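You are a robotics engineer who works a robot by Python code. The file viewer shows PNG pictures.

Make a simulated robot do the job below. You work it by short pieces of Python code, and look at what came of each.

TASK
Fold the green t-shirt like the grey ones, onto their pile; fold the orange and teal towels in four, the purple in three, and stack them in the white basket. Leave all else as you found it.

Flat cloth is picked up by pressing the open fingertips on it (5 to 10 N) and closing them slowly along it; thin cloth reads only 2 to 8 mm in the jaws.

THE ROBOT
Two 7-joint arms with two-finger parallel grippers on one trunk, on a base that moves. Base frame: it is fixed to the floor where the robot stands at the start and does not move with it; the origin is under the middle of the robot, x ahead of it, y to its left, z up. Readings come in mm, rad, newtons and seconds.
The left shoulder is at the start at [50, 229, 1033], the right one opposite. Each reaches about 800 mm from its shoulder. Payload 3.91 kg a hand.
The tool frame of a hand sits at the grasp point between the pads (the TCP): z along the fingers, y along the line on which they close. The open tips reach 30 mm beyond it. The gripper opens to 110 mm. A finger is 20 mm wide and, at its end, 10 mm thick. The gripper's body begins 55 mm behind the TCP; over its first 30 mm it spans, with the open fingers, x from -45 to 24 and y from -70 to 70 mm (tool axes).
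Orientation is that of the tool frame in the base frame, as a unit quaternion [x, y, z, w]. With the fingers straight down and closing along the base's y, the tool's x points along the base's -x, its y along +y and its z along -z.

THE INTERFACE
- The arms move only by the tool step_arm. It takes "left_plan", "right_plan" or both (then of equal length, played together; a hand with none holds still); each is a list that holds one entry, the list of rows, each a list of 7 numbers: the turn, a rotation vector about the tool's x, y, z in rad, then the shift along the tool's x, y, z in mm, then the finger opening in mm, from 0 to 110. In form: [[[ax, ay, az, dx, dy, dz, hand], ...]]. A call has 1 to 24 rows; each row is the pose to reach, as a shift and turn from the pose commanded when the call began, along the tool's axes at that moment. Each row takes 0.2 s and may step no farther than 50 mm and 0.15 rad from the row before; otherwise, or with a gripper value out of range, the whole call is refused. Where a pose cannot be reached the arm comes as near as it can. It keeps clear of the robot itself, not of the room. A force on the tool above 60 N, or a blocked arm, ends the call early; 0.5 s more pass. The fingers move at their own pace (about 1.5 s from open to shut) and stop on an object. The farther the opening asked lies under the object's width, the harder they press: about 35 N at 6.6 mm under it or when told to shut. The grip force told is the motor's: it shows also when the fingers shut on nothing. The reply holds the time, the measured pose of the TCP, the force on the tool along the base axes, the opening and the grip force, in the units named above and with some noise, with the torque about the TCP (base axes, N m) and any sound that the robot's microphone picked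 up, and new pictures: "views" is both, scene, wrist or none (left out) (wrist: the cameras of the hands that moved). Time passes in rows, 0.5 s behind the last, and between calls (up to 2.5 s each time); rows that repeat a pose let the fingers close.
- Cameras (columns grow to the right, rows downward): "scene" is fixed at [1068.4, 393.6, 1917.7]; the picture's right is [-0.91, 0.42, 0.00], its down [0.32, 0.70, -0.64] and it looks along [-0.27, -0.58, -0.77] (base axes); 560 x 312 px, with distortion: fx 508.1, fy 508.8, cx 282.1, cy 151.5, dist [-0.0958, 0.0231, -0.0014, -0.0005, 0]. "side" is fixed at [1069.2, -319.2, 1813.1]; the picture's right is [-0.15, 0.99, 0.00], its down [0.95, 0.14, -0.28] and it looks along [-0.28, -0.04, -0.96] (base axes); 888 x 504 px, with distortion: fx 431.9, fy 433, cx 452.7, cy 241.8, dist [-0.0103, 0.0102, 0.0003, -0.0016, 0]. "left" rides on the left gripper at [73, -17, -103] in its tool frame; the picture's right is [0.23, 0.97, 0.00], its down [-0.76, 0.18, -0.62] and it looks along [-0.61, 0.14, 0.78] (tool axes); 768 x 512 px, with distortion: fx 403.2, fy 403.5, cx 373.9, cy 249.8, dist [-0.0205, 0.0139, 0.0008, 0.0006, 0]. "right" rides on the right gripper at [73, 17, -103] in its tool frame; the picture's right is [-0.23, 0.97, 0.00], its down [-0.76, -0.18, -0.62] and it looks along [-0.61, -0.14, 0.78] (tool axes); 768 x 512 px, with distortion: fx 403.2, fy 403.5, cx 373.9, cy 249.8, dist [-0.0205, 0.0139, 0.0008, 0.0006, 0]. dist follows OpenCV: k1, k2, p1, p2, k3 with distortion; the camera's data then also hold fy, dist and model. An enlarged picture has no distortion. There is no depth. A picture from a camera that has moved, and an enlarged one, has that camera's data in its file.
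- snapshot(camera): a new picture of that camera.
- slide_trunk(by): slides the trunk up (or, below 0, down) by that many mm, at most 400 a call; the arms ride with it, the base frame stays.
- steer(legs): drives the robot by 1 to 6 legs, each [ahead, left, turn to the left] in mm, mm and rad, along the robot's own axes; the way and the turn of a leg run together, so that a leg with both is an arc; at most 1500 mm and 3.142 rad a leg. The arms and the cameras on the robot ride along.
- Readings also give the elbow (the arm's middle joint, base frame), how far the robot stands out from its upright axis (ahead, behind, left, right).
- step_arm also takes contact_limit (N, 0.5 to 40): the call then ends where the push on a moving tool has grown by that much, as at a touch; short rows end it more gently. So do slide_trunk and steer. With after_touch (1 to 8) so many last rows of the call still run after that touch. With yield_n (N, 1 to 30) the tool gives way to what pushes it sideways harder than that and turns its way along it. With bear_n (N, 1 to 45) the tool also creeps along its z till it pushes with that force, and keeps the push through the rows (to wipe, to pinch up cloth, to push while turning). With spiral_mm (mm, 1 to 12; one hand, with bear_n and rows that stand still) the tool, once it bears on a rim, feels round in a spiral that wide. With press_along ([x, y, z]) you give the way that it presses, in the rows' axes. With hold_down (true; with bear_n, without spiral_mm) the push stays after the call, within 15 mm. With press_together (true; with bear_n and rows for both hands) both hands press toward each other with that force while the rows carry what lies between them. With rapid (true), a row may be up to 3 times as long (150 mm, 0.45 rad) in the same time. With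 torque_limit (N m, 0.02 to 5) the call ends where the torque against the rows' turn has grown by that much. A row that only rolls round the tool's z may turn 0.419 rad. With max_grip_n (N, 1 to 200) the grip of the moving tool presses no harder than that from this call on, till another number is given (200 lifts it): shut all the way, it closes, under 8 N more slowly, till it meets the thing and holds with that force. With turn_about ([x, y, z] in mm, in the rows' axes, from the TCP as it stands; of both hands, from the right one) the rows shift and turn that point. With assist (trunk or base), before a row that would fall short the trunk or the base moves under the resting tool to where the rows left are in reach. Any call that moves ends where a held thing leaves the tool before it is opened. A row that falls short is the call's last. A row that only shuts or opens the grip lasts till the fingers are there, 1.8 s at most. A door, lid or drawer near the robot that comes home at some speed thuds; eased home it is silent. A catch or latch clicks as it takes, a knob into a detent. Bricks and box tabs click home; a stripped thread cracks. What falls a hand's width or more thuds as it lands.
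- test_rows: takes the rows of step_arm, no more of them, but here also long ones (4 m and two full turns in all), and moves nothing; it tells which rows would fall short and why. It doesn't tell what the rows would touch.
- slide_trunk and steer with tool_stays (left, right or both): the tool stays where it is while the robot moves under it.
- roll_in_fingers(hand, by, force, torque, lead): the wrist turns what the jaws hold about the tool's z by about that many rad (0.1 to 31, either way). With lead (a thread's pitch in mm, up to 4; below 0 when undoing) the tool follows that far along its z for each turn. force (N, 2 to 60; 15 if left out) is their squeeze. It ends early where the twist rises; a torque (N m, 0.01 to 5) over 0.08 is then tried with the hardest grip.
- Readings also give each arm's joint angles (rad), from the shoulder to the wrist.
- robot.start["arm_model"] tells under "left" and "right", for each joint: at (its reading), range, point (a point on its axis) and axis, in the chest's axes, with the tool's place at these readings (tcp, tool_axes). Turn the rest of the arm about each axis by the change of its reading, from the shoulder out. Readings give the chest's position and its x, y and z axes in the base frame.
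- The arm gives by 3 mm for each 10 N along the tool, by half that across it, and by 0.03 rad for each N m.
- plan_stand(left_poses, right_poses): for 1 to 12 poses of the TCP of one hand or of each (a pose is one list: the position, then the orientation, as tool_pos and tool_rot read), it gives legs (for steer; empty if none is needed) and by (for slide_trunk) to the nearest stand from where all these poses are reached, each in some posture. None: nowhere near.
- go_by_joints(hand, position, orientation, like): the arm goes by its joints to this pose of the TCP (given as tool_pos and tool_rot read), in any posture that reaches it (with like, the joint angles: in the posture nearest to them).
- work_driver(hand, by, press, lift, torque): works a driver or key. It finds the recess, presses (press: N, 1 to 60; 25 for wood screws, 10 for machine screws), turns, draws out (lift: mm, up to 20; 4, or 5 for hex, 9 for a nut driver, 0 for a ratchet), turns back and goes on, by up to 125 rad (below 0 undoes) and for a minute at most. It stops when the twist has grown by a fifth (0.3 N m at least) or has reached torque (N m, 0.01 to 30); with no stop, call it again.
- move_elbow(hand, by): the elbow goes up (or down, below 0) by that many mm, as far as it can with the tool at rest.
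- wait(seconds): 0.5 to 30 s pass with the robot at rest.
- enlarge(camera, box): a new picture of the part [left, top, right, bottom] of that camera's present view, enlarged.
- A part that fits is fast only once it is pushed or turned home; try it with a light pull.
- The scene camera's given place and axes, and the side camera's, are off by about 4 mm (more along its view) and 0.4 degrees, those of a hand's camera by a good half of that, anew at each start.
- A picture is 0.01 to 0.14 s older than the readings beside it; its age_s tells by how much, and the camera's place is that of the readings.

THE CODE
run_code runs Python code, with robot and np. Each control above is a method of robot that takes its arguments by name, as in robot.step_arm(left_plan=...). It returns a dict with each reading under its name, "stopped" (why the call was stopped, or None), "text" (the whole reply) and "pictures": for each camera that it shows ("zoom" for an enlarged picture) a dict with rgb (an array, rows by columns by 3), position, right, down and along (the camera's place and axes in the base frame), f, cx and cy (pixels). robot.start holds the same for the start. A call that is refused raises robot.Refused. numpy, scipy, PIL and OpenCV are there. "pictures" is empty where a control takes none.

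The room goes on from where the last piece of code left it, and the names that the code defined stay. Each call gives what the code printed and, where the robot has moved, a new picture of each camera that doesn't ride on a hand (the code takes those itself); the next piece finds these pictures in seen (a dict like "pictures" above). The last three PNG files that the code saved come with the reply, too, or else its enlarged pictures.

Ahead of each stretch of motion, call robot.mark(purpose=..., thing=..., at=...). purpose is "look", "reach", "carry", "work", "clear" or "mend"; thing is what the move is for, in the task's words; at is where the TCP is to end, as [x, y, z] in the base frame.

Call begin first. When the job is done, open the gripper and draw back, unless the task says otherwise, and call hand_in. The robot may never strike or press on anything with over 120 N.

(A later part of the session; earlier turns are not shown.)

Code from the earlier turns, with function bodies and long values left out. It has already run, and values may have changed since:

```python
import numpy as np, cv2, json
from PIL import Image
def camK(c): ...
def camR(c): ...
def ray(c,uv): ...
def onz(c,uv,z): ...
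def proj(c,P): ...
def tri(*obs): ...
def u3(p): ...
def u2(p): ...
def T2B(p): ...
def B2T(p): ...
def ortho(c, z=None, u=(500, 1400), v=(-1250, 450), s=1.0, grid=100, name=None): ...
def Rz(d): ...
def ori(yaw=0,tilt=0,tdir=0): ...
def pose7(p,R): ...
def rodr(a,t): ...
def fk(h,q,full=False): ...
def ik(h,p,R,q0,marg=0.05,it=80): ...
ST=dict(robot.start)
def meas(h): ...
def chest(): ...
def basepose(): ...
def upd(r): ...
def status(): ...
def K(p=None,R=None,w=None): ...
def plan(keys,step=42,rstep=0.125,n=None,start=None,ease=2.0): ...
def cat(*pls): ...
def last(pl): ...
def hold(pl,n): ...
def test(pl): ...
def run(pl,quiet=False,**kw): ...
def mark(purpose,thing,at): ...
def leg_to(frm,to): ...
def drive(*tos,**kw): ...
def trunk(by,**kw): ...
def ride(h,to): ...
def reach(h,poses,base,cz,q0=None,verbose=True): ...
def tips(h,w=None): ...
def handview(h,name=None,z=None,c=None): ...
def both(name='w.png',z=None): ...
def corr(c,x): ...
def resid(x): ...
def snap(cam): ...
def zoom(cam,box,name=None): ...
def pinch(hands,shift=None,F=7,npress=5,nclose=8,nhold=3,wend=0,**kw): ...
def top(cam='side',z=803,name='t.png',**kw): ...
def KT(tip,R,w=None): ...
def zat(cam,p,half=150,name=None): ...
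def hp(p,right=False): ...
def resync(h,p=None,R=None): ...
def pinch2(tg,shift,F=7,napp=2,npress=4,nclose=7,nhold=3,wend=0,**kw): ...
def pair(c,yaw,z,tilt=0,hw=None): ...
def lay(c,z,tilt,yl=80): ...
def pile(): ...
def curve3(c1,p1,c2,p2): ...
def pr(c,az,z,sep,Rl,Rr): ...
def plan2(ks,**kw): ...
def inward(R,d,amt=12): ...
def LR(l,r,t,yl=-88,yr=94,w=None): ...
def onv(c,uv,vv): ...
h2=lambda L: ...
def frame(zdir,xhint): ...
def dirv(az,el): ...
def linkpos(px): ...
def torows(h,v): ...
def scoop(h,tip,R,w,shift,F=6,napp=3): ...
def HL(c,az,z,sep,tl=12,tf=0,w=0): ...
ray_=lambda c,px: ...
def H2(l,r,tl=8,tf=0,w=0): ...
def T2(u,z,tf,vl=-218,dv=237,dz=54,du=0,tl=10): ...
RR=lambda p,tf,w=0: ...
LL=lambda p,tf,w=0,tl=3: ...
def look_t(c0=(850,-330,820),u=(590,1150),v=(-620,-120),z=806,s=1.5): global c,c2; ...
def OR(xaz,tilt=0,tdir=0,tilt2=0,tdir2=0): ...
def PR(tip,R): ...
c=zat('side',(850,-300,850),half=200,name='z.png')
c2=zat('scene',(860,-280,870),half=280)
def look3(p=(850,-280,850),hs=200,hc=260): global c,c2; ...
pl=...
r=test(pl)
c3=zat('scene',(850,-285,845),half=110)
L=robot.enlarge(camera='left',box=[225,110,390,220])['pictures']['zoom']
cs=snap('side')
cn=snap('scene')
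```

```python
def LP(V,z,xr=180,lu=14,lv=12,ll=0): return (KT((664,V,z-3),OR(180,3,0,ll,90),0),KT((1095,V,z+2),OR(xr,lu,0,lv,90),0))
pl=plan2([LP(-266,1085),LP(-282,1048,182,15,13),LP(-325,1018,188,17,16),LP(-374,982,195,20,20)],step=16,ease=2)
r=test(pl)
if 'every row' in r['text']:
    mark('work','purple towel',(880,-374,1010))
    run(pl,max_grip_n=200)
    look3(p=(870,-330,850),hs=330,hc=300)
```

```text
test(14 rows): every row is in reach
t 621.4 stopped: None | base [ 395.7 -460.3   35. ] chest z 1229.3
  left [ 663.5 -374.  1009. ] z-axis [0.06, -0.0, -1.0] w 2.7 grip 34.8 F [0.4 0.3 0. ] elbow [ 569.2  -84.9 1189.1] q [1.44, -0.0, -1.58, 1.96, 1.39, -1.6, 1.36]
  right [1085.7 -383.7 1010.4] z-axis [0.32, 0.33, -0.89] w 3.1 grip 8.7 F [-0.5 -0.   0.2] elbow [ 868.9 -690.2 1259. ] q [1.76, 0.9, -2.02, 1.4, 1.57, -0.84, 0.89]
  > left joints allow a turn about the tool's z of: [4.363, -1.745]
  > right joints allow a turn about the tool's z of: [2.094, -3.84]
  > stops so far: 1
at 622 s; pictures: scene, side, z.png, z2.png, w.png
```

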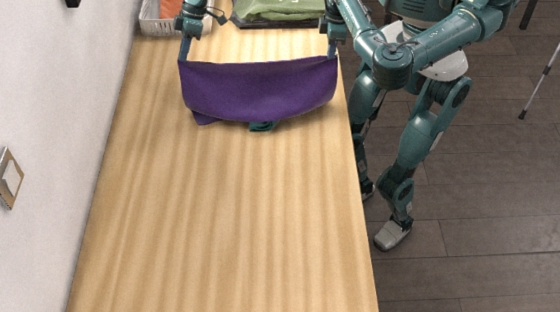

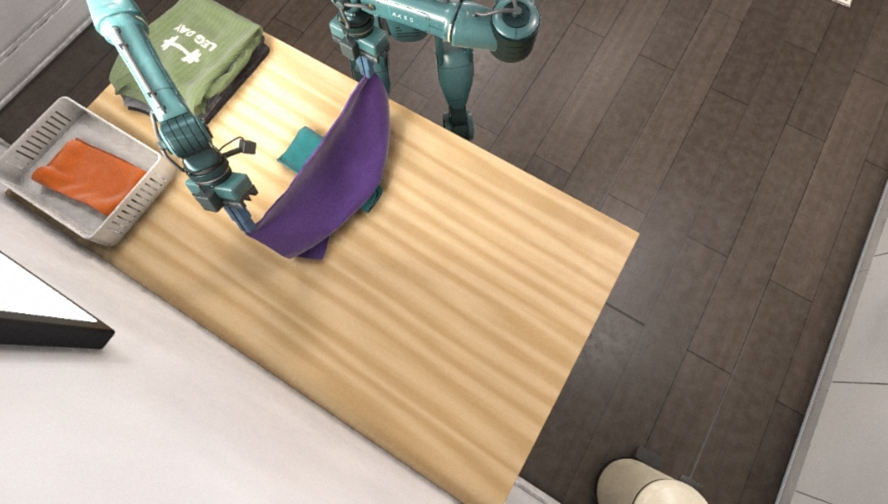

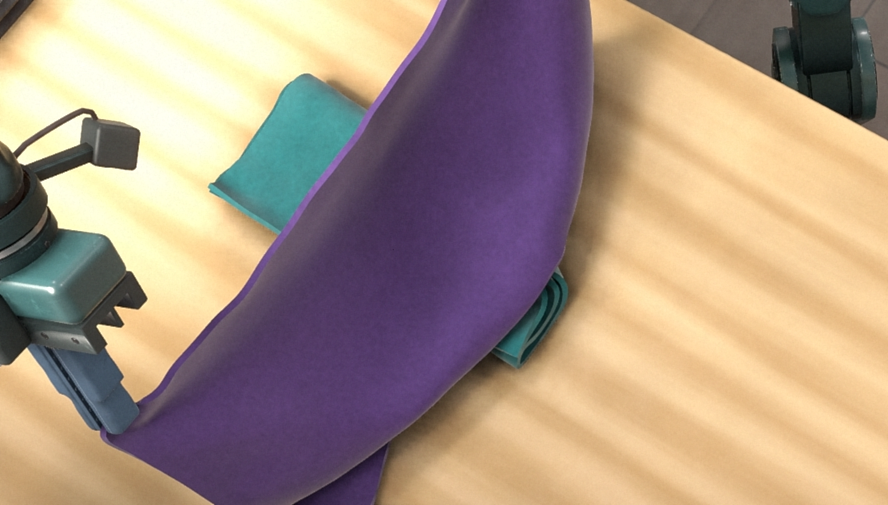

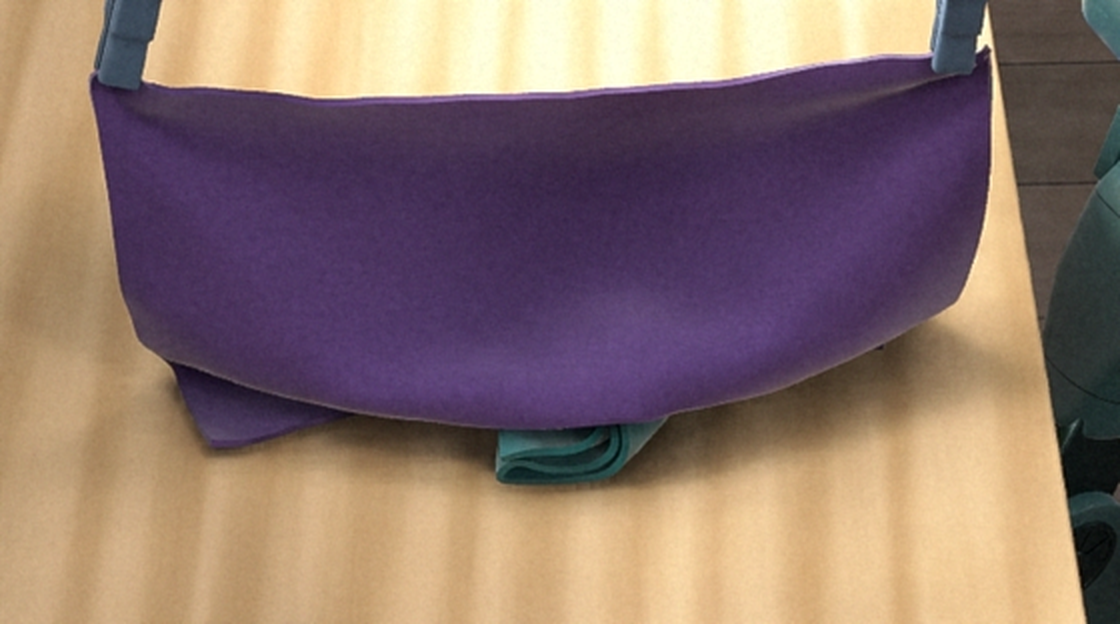

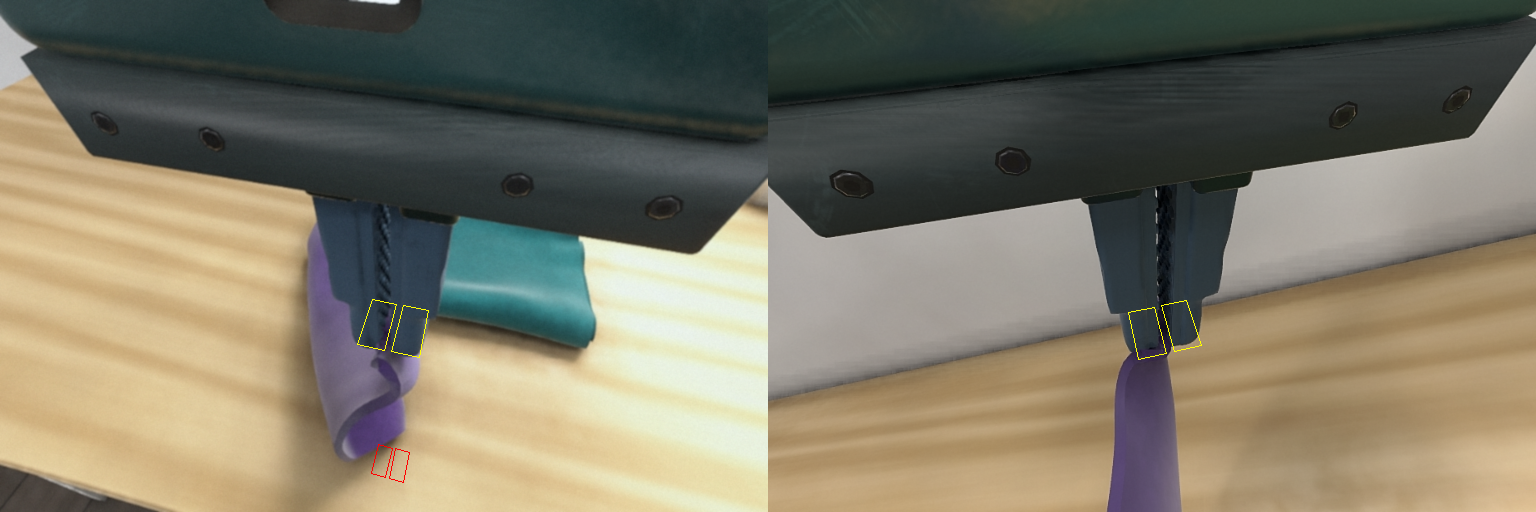

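```python
mark('work','purple towel',(880,-550,845))
drive((396,-655,35),tool_stays='both')
pl=plan2([LP(-440,930,203,20,20),LP(-505,875,212,20,20),LP(-552,832,220,20,20)],step=20,ease=2)
r=test(pl)
def look_p(u=(590,1160),v=(-640,-190),z=806,s=1.5):
    global c,c2
    c=zat('side',(880,-410,820),half=470); c2=zat('scene',(880,-410,820),half=400)
    a=ortho(c,z=z,u=u,v=v,s=s,grid=50); b=ortho(c2,z=z,u=u,v=v,s=s,grid=50); Image.fromarray(np.hstack([a,b])).save('t.png')
if 'every row' in r['text']:
    run(pl,max_grip_n=200)
    look_p(); both('w.png')
```

```text
t 626.5 stopped: None | base [ 394.1 -656.4   34.8] chest z 1229.9
  left [ 662.1 -375.7 1009.1] z-axis [0.06, -0.01, -1.0] w 2.7 grip 35.0 F [0.3 0.2 0. ] elbow [ 439.8 -161.3 1201. ] q [1.46, 0.57, -1.56, 2.04, 1.43, -1.53, 0.85]
  right [1084.3 -386.8 1010.2] z-axis [0.32, 0.32, -0.89] w 3.1 grip 8.6 F [-0.6 -0.   0. ] elbow [ 850.2 -689.2 1229.9] q [1.59, 0.25, -1.9, 0.68, 1.71, -0.92, 0.8]
  > stops so far: 1
test(14 rows): every row is in reach
t 629.8 stopped: None | base [ 394.1 -656.6   34.8] chest z 1229.7
  left [ 662.7 -552.1  859.5] z-axis [0.06, -0.01, -1.0] w 2.7 grip 35.2 F [0.3 0.5 0.3] elbow [ 535.1 -278.7 1098.9] q [1.15, 0.06, -1.81, 1.82, 1.04, -1.41, 1.24]
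  right [1084.5 -561.3  859.8] z-axis [0.32, 0.33, -0.89] w 3.1 grip 9.2 F [-0.3  0.3  0.2] elbow [ 872.8 -832.5 1184.1] q [1.42, 0.71, -2.03, 1.14, 1.51, -0.56, 0.47]
  > left joints allow a turn about the tool's z of: [4.363, -2.443]
  > right joints allow a turn about the tool's z of: [2.443, -3.491]
  > stops so far: 1
at 630 s; pictures: scene, side, t.png, w.png
```

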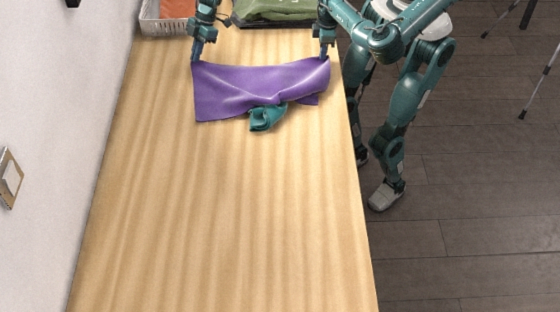

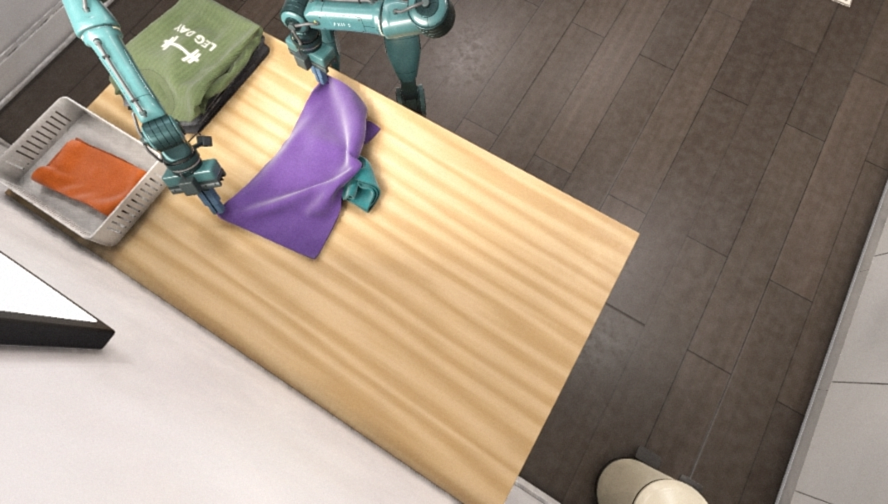

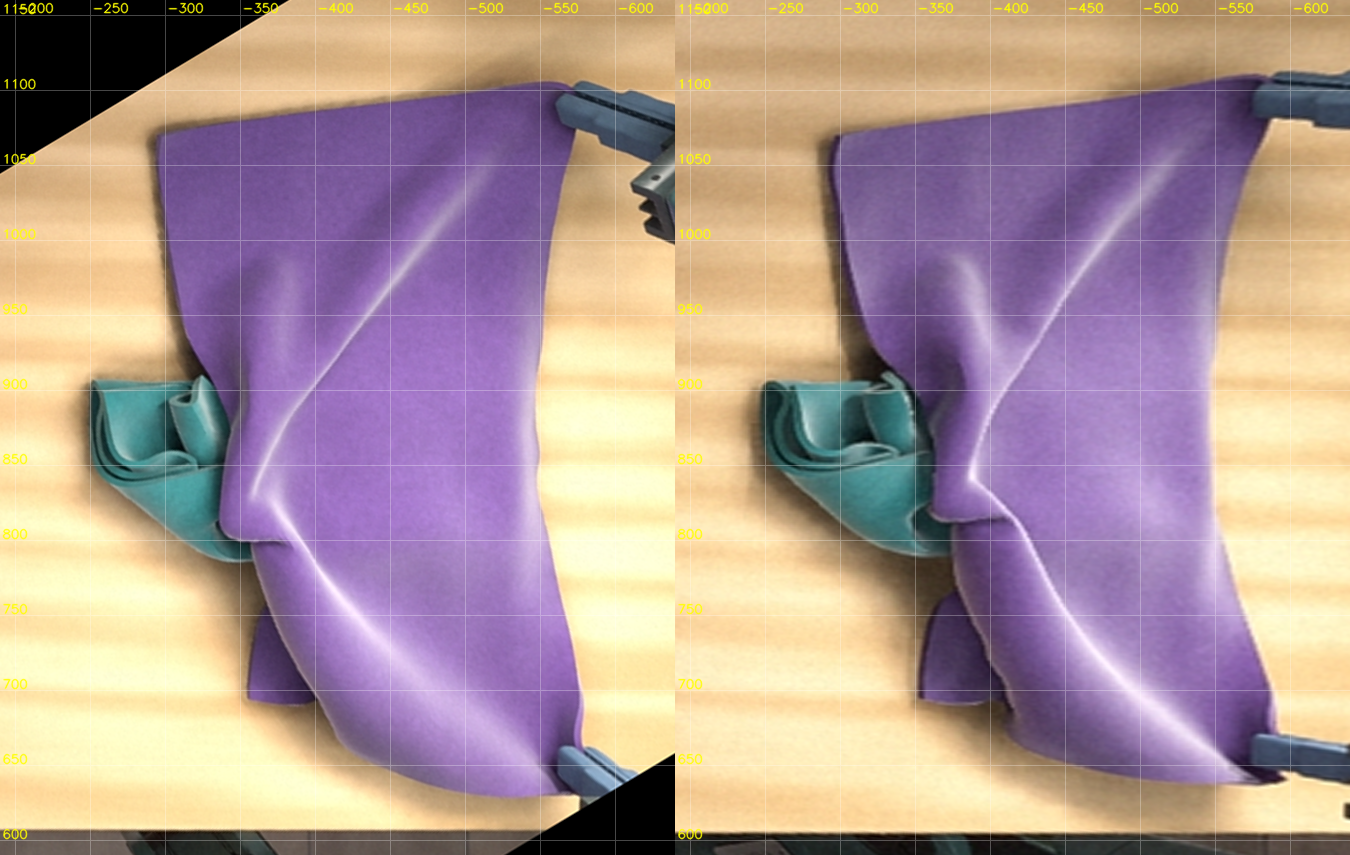

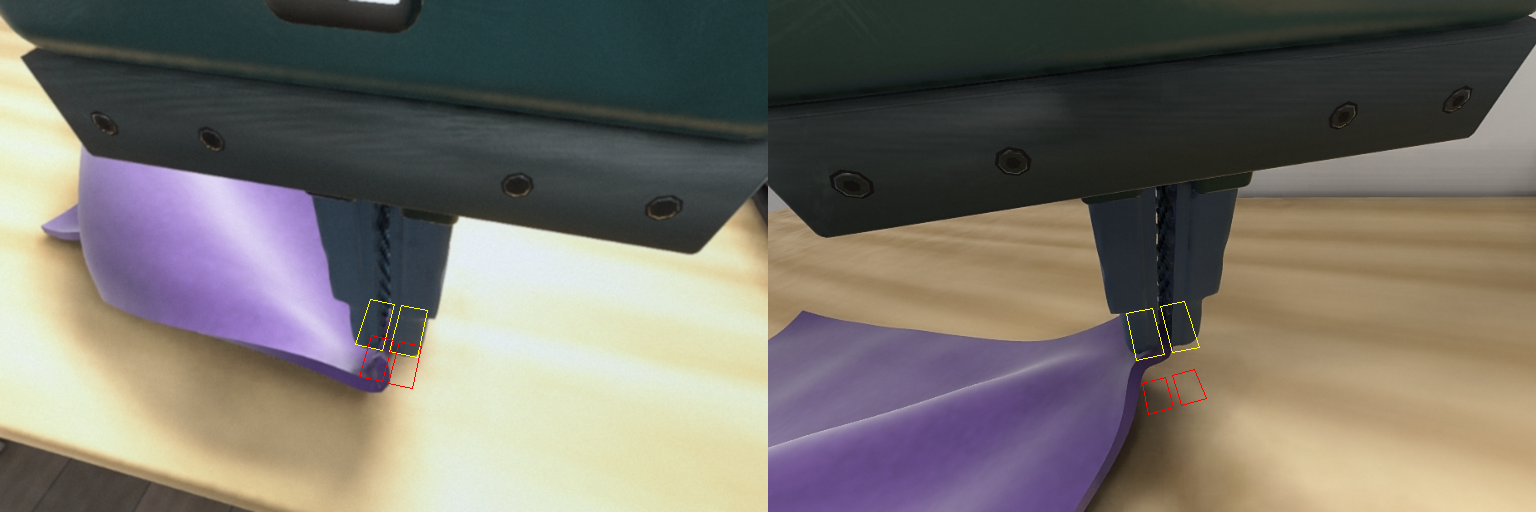

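```python
Rl=OR(180,3,0)
p1=plan({'left':[KT((662,-550,813),Rl,0)],'right':[KT((1093,-550,838),OR(222,20,0,18,90),0)]},step=12,ease=1)
p2=plan({'left':[KT((662,-550,813),Rl,28)],'right':[KT((1088,-550,848),OR(226,21,0,16,90),0)]},n=3,start=last(p1),ease=0.5)
p3=plan({'left':[KT((662,-556,850),Rl,30),KT((660,-480,935),OR(175),32),KT((645,-280,945),OR(162),34),KT((632,-90,940),OR(152),34)],
         'right':[KT((1075,-550,862),OR(232,22,0,14,90),0),KT((1048,-551,880),OR(245,24,0,10,90),0),KT((1015,-552,888),OR(260,25,0,6,90),0),KT((990,-552,890),OR(270,25,0,4,90),0)]},step=40,start=last(p2))
pl=cat(p1,p2,p3)
r=test(pl)
if 'every row' in r['text']:
    mark('clear','purple towel',(632,-90,970))
    run(pl,quiet=True)
    mark('reach','purple towel',(1067,-315,860))
    drive((400,-430,-22),tool_stays='right')
    look_p(); both('w.png')
```

```text
test(22 rows): every row is in reach
t 643.1 stopped: None | base [ 399.5 -428.1  -21.7] chest z 1229.0
  left [1002.8 -314.4  968.9] z-axis [-0.0, -0.0, -1.0] w 34.3 grip 0.0 F [0.1 0.2 0.2] elbow [ 805.1  -91.5 1197.9] q [1.42, 0.92, -1.57, 1.44, 1.5, -1.44, -0.56]
  right [ 976.9 -548.1  917.6] z-axis [0.42, 0.06, -0.91] w 3.1 grip 8.1 F [-0.4  0.3  0.3] elbow [ 663.1 -721.6 1189. ] q [1.46, -0.11, -1.93, 0.94, 1.41, -0.86, -0.76]
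  > stops so far: 1
at 643 s; pictures: scene, side, t.png, w.png
```

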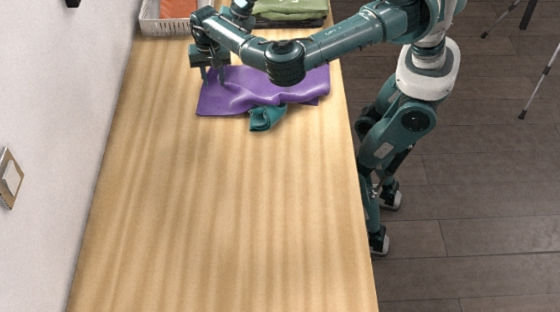

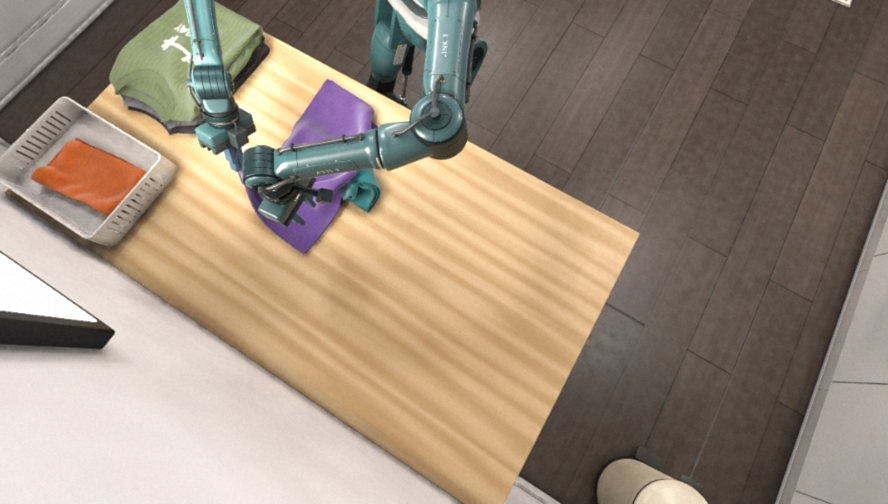

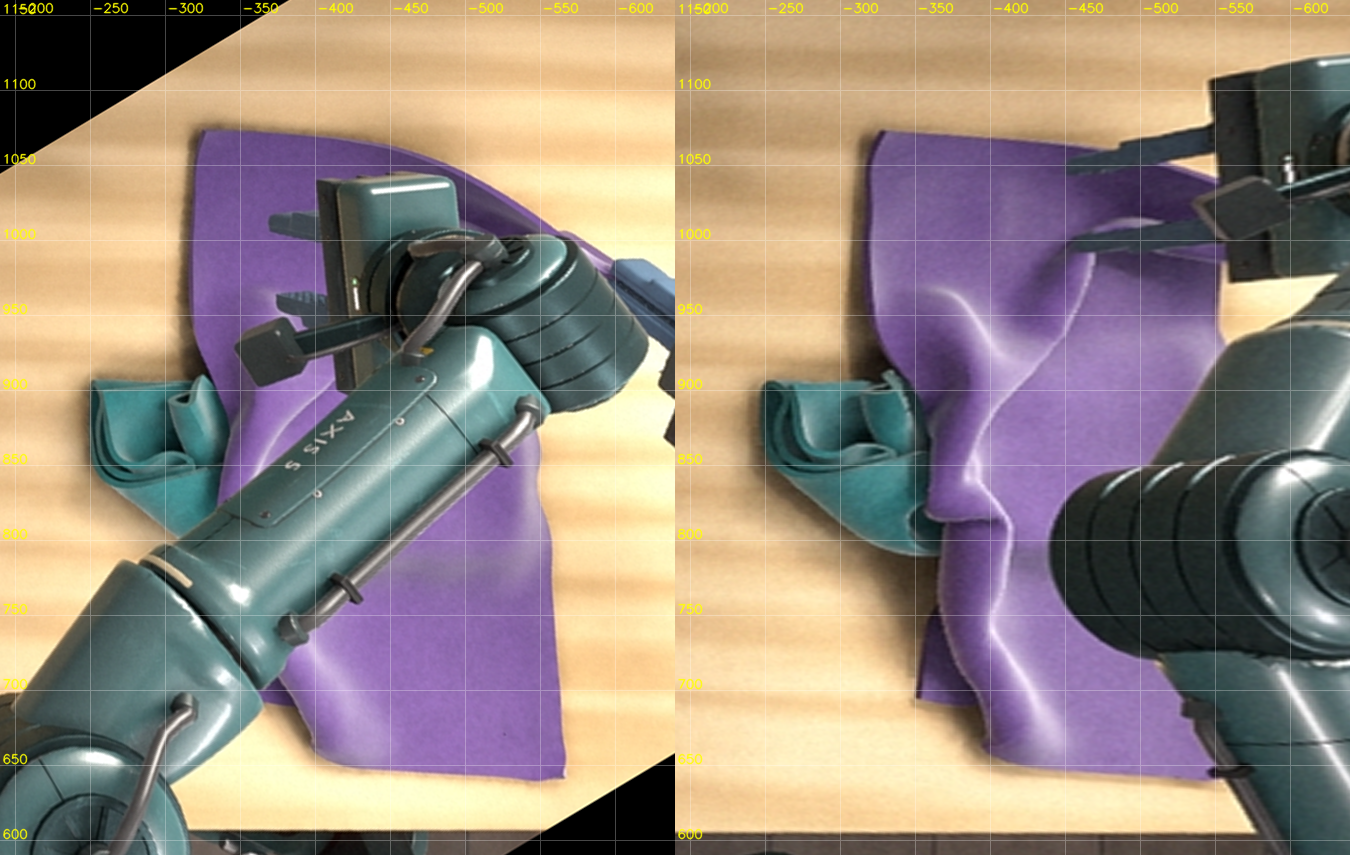

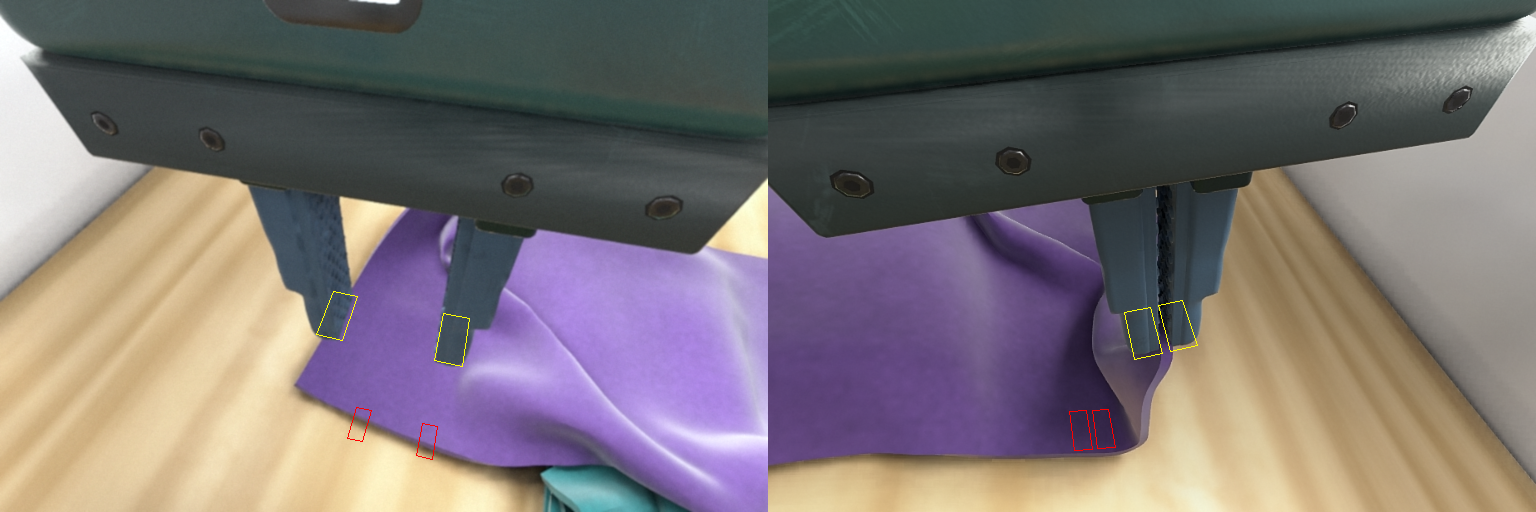

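```python
RL1=OR(88,4,178)
pl=plan({'left':[KT((1045,-335,880),OR(89,2,178),34),KT((1064,-343,828),RL1,34)]},step=24)
r=test(pl)
if 'every row' in r['text']:
    mark('reach','purple towel',(1062,-343,835))
    run(pl)
    handview('left','w.png')
```

```text
test(8 rows): every row is in reach
t 645.2 stopped: None | base [ 399.5 -428.3  -21.6] chest z 1229.0
  left [1065.9 -343.1  857.8] z-axis [-0.07, -0.0, -1.0] w 34.3 grip 0.1 F [0.2 0.2 0.2] elbow [ 826.7 -209.4 1139. ] q [1.24, 0.5, -1.54, 0.67, 1.53, -1.33, -1.06]
  right [ 976.9 -548.3  917.4] z-axis [0.42, 0.07, -0.9] w 3.1 grip 8.2 F [-0.4  0.4  0.2] elbow [ 663.1 -721.6 1189. ] q [1.46, -0.11, -1.93, 0.94, 1.41, -0.86, -0.76]
  > left joints allow a turn about the tool's z of: [1.92, -4.014]
  > stops so far: 1
at 645 s; pictures: scene, side, w.png
```

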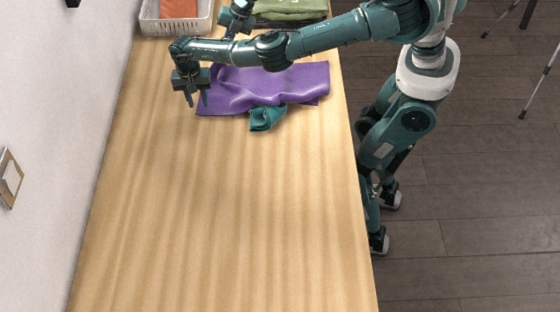

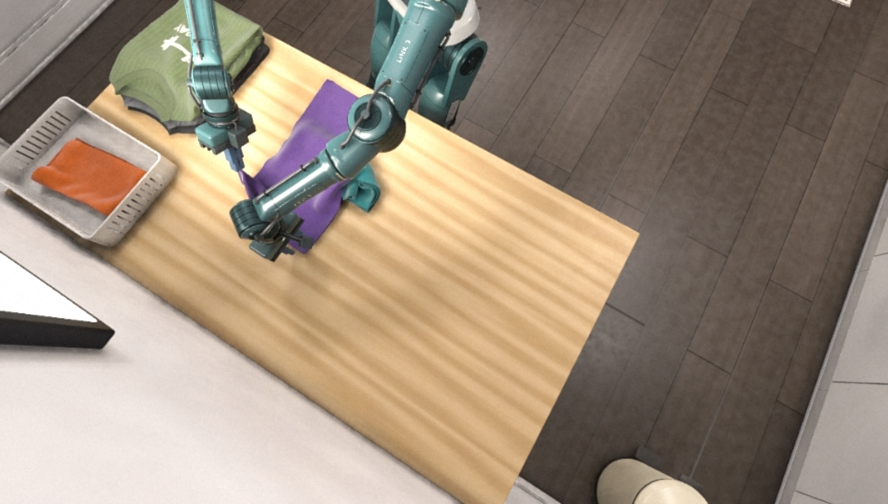

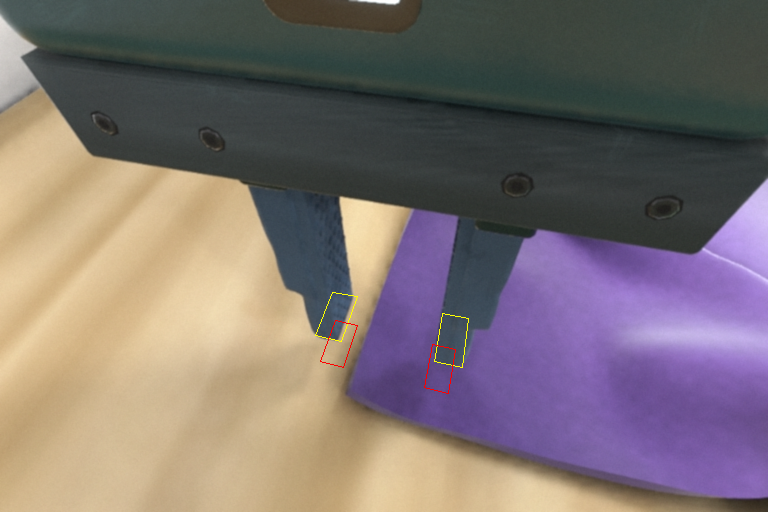

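```python
pl={'left':scoop('left',(1065,-343,806),RL1,34,(-8,0,0),napp=3)}
r=run(pl,bear_n=6,max_grip_n=200)
if ST['left_width']>1.5:
    ks=[(KT((1045,-335,850),OR(89,4,0),0),KT((992,-550,895),OR(270,24,0,4,90),0)),
        H2((995,-318,935),(980,-550,945),tl=4,tf=16),H2((925,-312,1015),(925,-550,1020),tl=4,tf=12),H2((850,-311,1075),(850,-549,1080),tl=4,tf=8)]
    pl=plan2(ks,step=28)
    r=test(pl)
    if 'every row' in r['text']:
        mark('work','purple towel',(850,-430,1108))
        run(pl,max_grip_n=200)
look3(p=(830,-360,860),hs=300,hc=240)
```

```text
t 648.1 stopped: None | base [ 398.8 -428.7  -21.7] chest z 1229.1
  left [1059.9 -344.8  836.9] z-axis [-0.07, -0.0, -1.0] w 4.2 grip 35.1 F [ 0.4 -1.3  7.9] elbow [ 822.7 -212.2 1127.1] q [1.2, 0.49, -1.52, 0.66, 1.51, -1.29, -1.06]
  right [ 976.4 -548.7  917.6] z-axis [0.42, 0.07, -0.9] w 3.1 grip 8.4 F [-0.2  0.3  0.2] elbow [ 663.1 -721.6 1189. ] q [1.46, -0.11, -1.93, 0.94, 1.41, -0.86, -0.76]
  > left joints allow a turn about the tool's z of: [1.92, -4.014]
  > stops so far: 1
test(15 rows): every row is in reach
t 651.8 stopped: None | base [ 399.4 -428.2  -21.6] chest z 1229.3
  left [ 844.8 -306.5 1101.7] z-axis [0.14, -0.08, -0.99] w 2.9 grip 34.8 F [ 0.1 -0.3 -0.2] elbow [ 742.4   -6.2 1233.8] q [1.57, 1.26, -1.34, 2.24, 1.6, -1.64, -0.21]
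  right [ 846.4 -551.8 1110.2] z-axis [0.14, 0.07, -0.99] w 3.1 grip 8.3 F [-0.2  0.4  0. ] elbow [ 628.  -795.8 1312.1] q [1.85, 0.16, -1.7, 1.5, 1.78, -1.37, -0.63]
  > left joints allow a turn about the tool's z of: [2.793, -3.142]
  > right joints allow a turn about the tool's z of: [4.189, -2.269]
  > stops so far: 1
at 652 s; pictures: scene, side, z.png, z2.png, w.png
```

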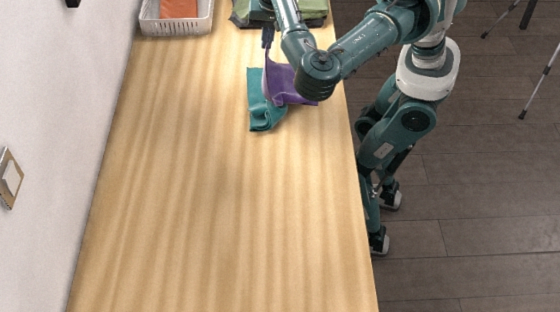

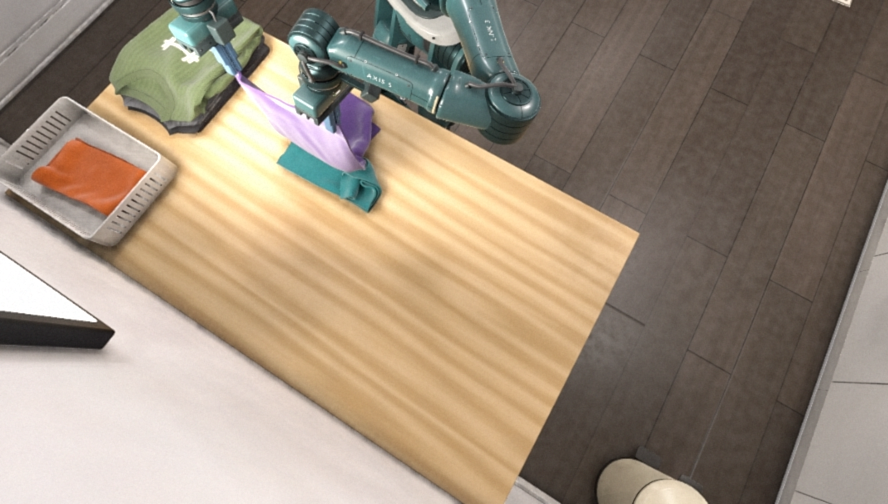

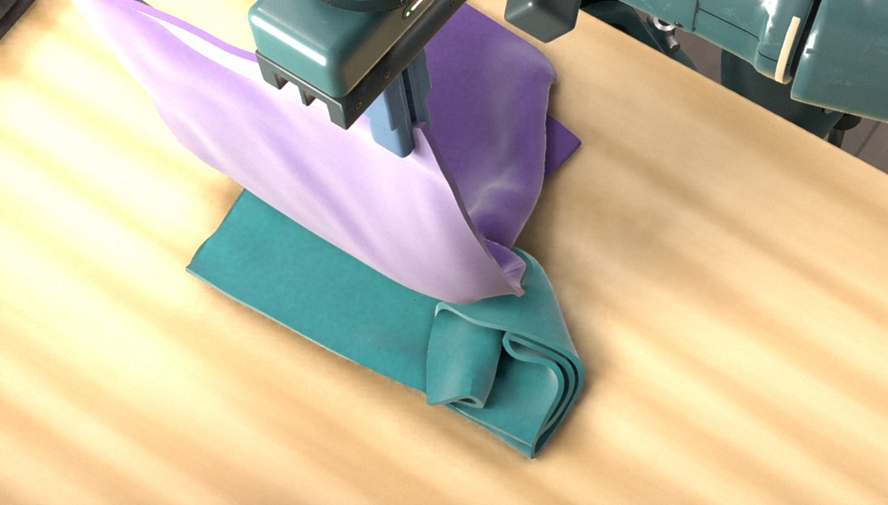

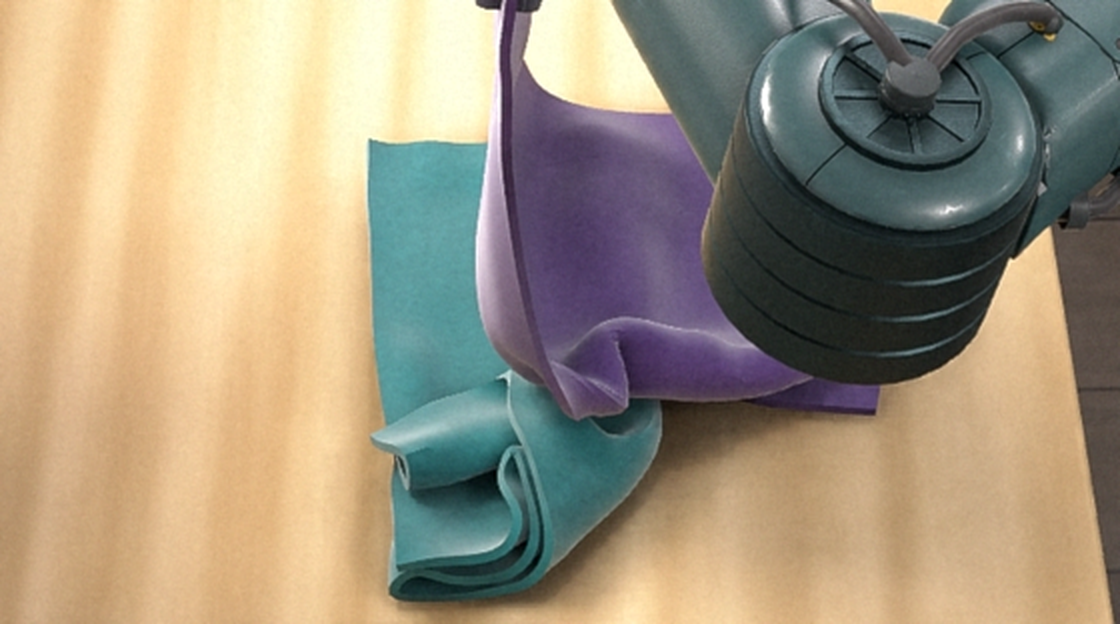

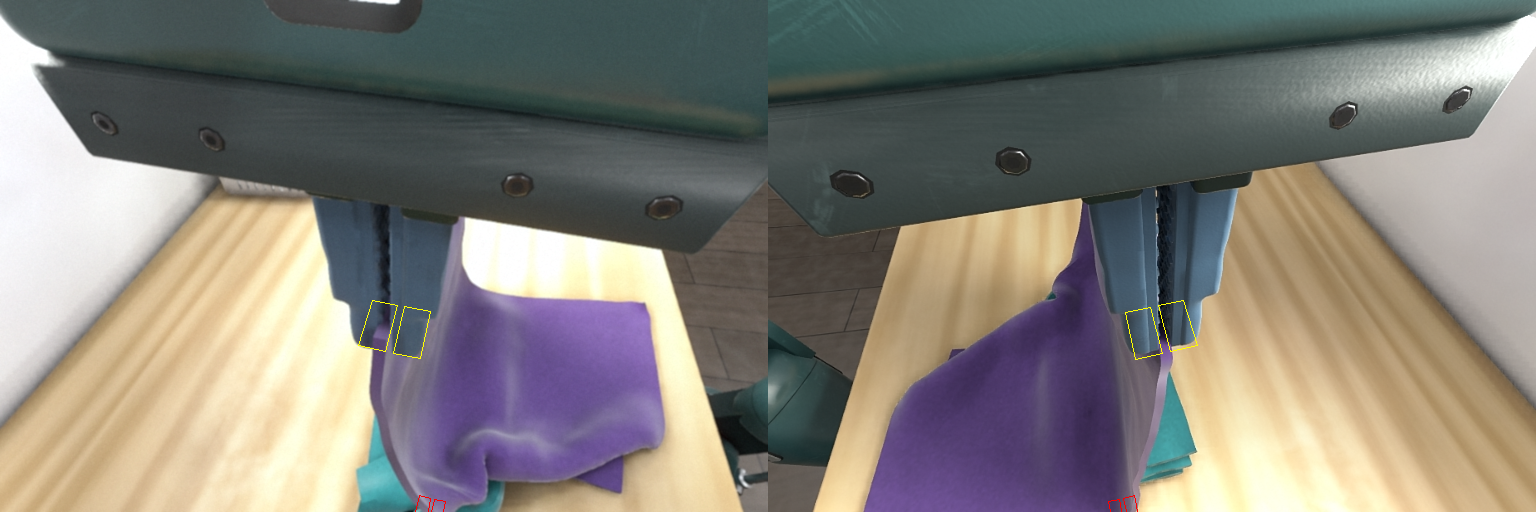

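```python
c3=zat('scene',(825,-325,840),half=105); Image.fromarray(c3['rgb']).resize((1120,624),Image.LANCZOS).save('z2.png')
c4=zat('side',(835,-325,840),half=105,name='z.png')
L=robot.enlarge(camera='left',box=[200,0,420,110])['pictures']['zoom']; Image.fromarray(L['rgb'][::-1,::-1]).save('w.png')
```

```text
at 652 s; pictures: z2.png, z.png, w.png
```

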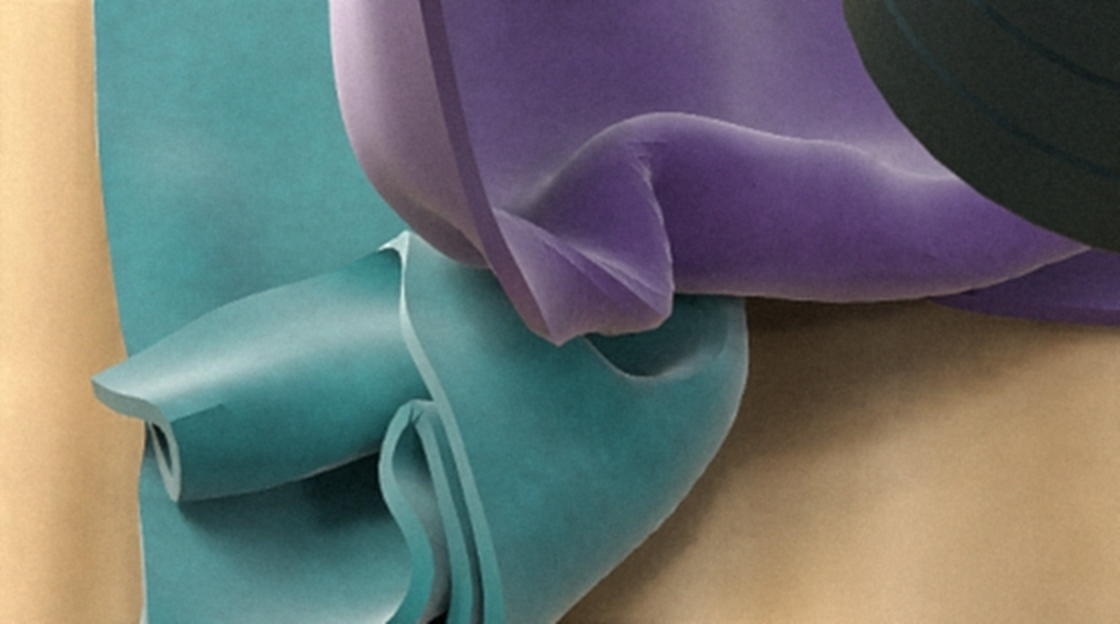

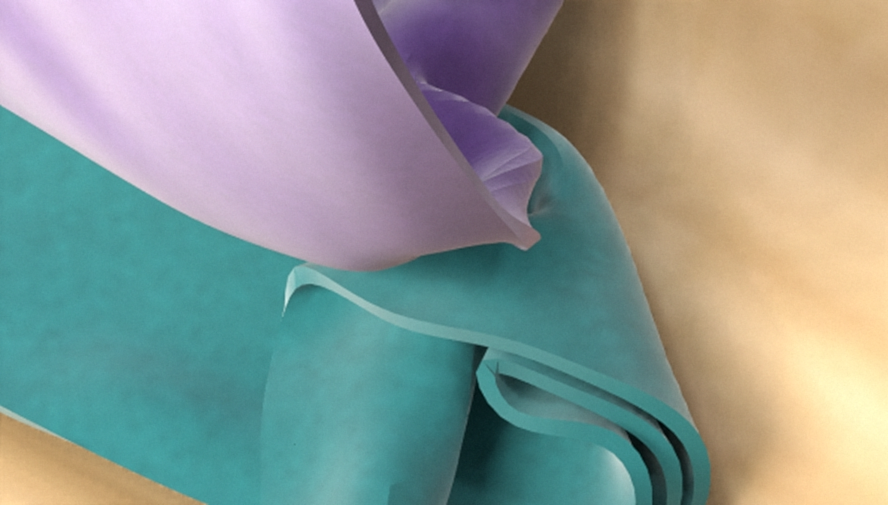

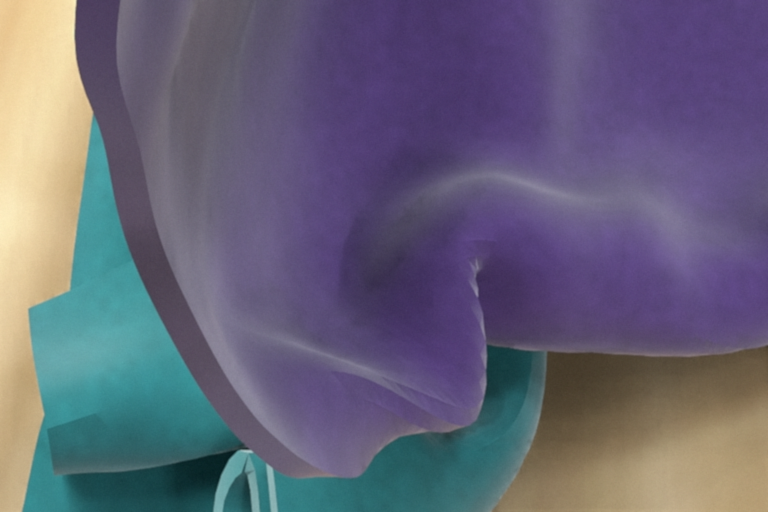

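```python
mark('work','purple towel',(615,-435,975))
drive((322,-432,0),tool_stays='both')
PP=lambda u,z,tf,dv=0,w=0:H2((u,-316+dv,z),(u,-553+dv,z),tl=4,tf=tf,w=w)
pl=plan2([PP(800,1102,8),PP(760,1092,8),PP(700,1032,8),PP(650,982,6)],step=22)
r=test(pl)
if 'every row' in r['text']:
    run(pl,max_grip_n=200)
    look3(p=(790,-400,850),hs=300,hc=260)
    ortho(c,z=815,u=(590,950),v=(-620,-200),s=2,grid=50,name='t.png'); Image.fromarray(c2['rgb']).resize((1120,624),Image.LANCZOS).save('z2.png'); both('w.png')
```

```text
t 656.0 stopped: None | base [ 322.  -431.5   -0.5] chest z 1228.9
  left [ 846.  -311.1 1101.9] z-axis [0.14, -0.07, -0.99] w 2.7 grip 34.8 F [0.  0.  0.1] elbow [ 647.3  -56.6 1240.1] q [1.6, 0.56, -1.42, 1.57, 1.52, -1.6, -0.57]
  right [ 844.6 -555.2 1109.8] z-axis [0.14, 0.07, -0.99] w 3.1 grip 8.2 F [-0.4  0.5  0.1] elbow [ 634.6 -806.1 1302.1] q [1.85, 0.55, -1.76, 1.56, 1.74, -1.4, -0.59]
  > stops so far: 1
test(14 rows): every row is in reach
t 659.6 stopped: None | base [ 322.2 -431.3   -0.5] chest z 1228.5
  left [ 647.2 -312.9 1011.5] z-axis [0.1, -0.07, -0.99] w 2.7 grip 34.9 F [0.3 0.1 0.2] elbow [ 606.7    0.  1193.9] q [1.42, 0.78, -1.53, 2.35, 1.35, -1.53, -0.01]
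  right [ 646.8 -554.8 1011.4] z-axis [0.11, 0.07, -0.99] w 2.9 grip 8.5 F [-0.3  0.6  0.2] elbow [ 604.9 -859.6 1270.7] q [1.78, 0.75, -1.9, 2.35, 1.44, -1.26, 0.02]
  > left joints allow a turn about the tool's z of: [2.967, -3.142]
  > right joints allow a turn about the tool's z of: [2.967, -2.967]
  > stops so far: 1
at 660 s; pictures: scene, side, t.png, z2.png, w.png
```

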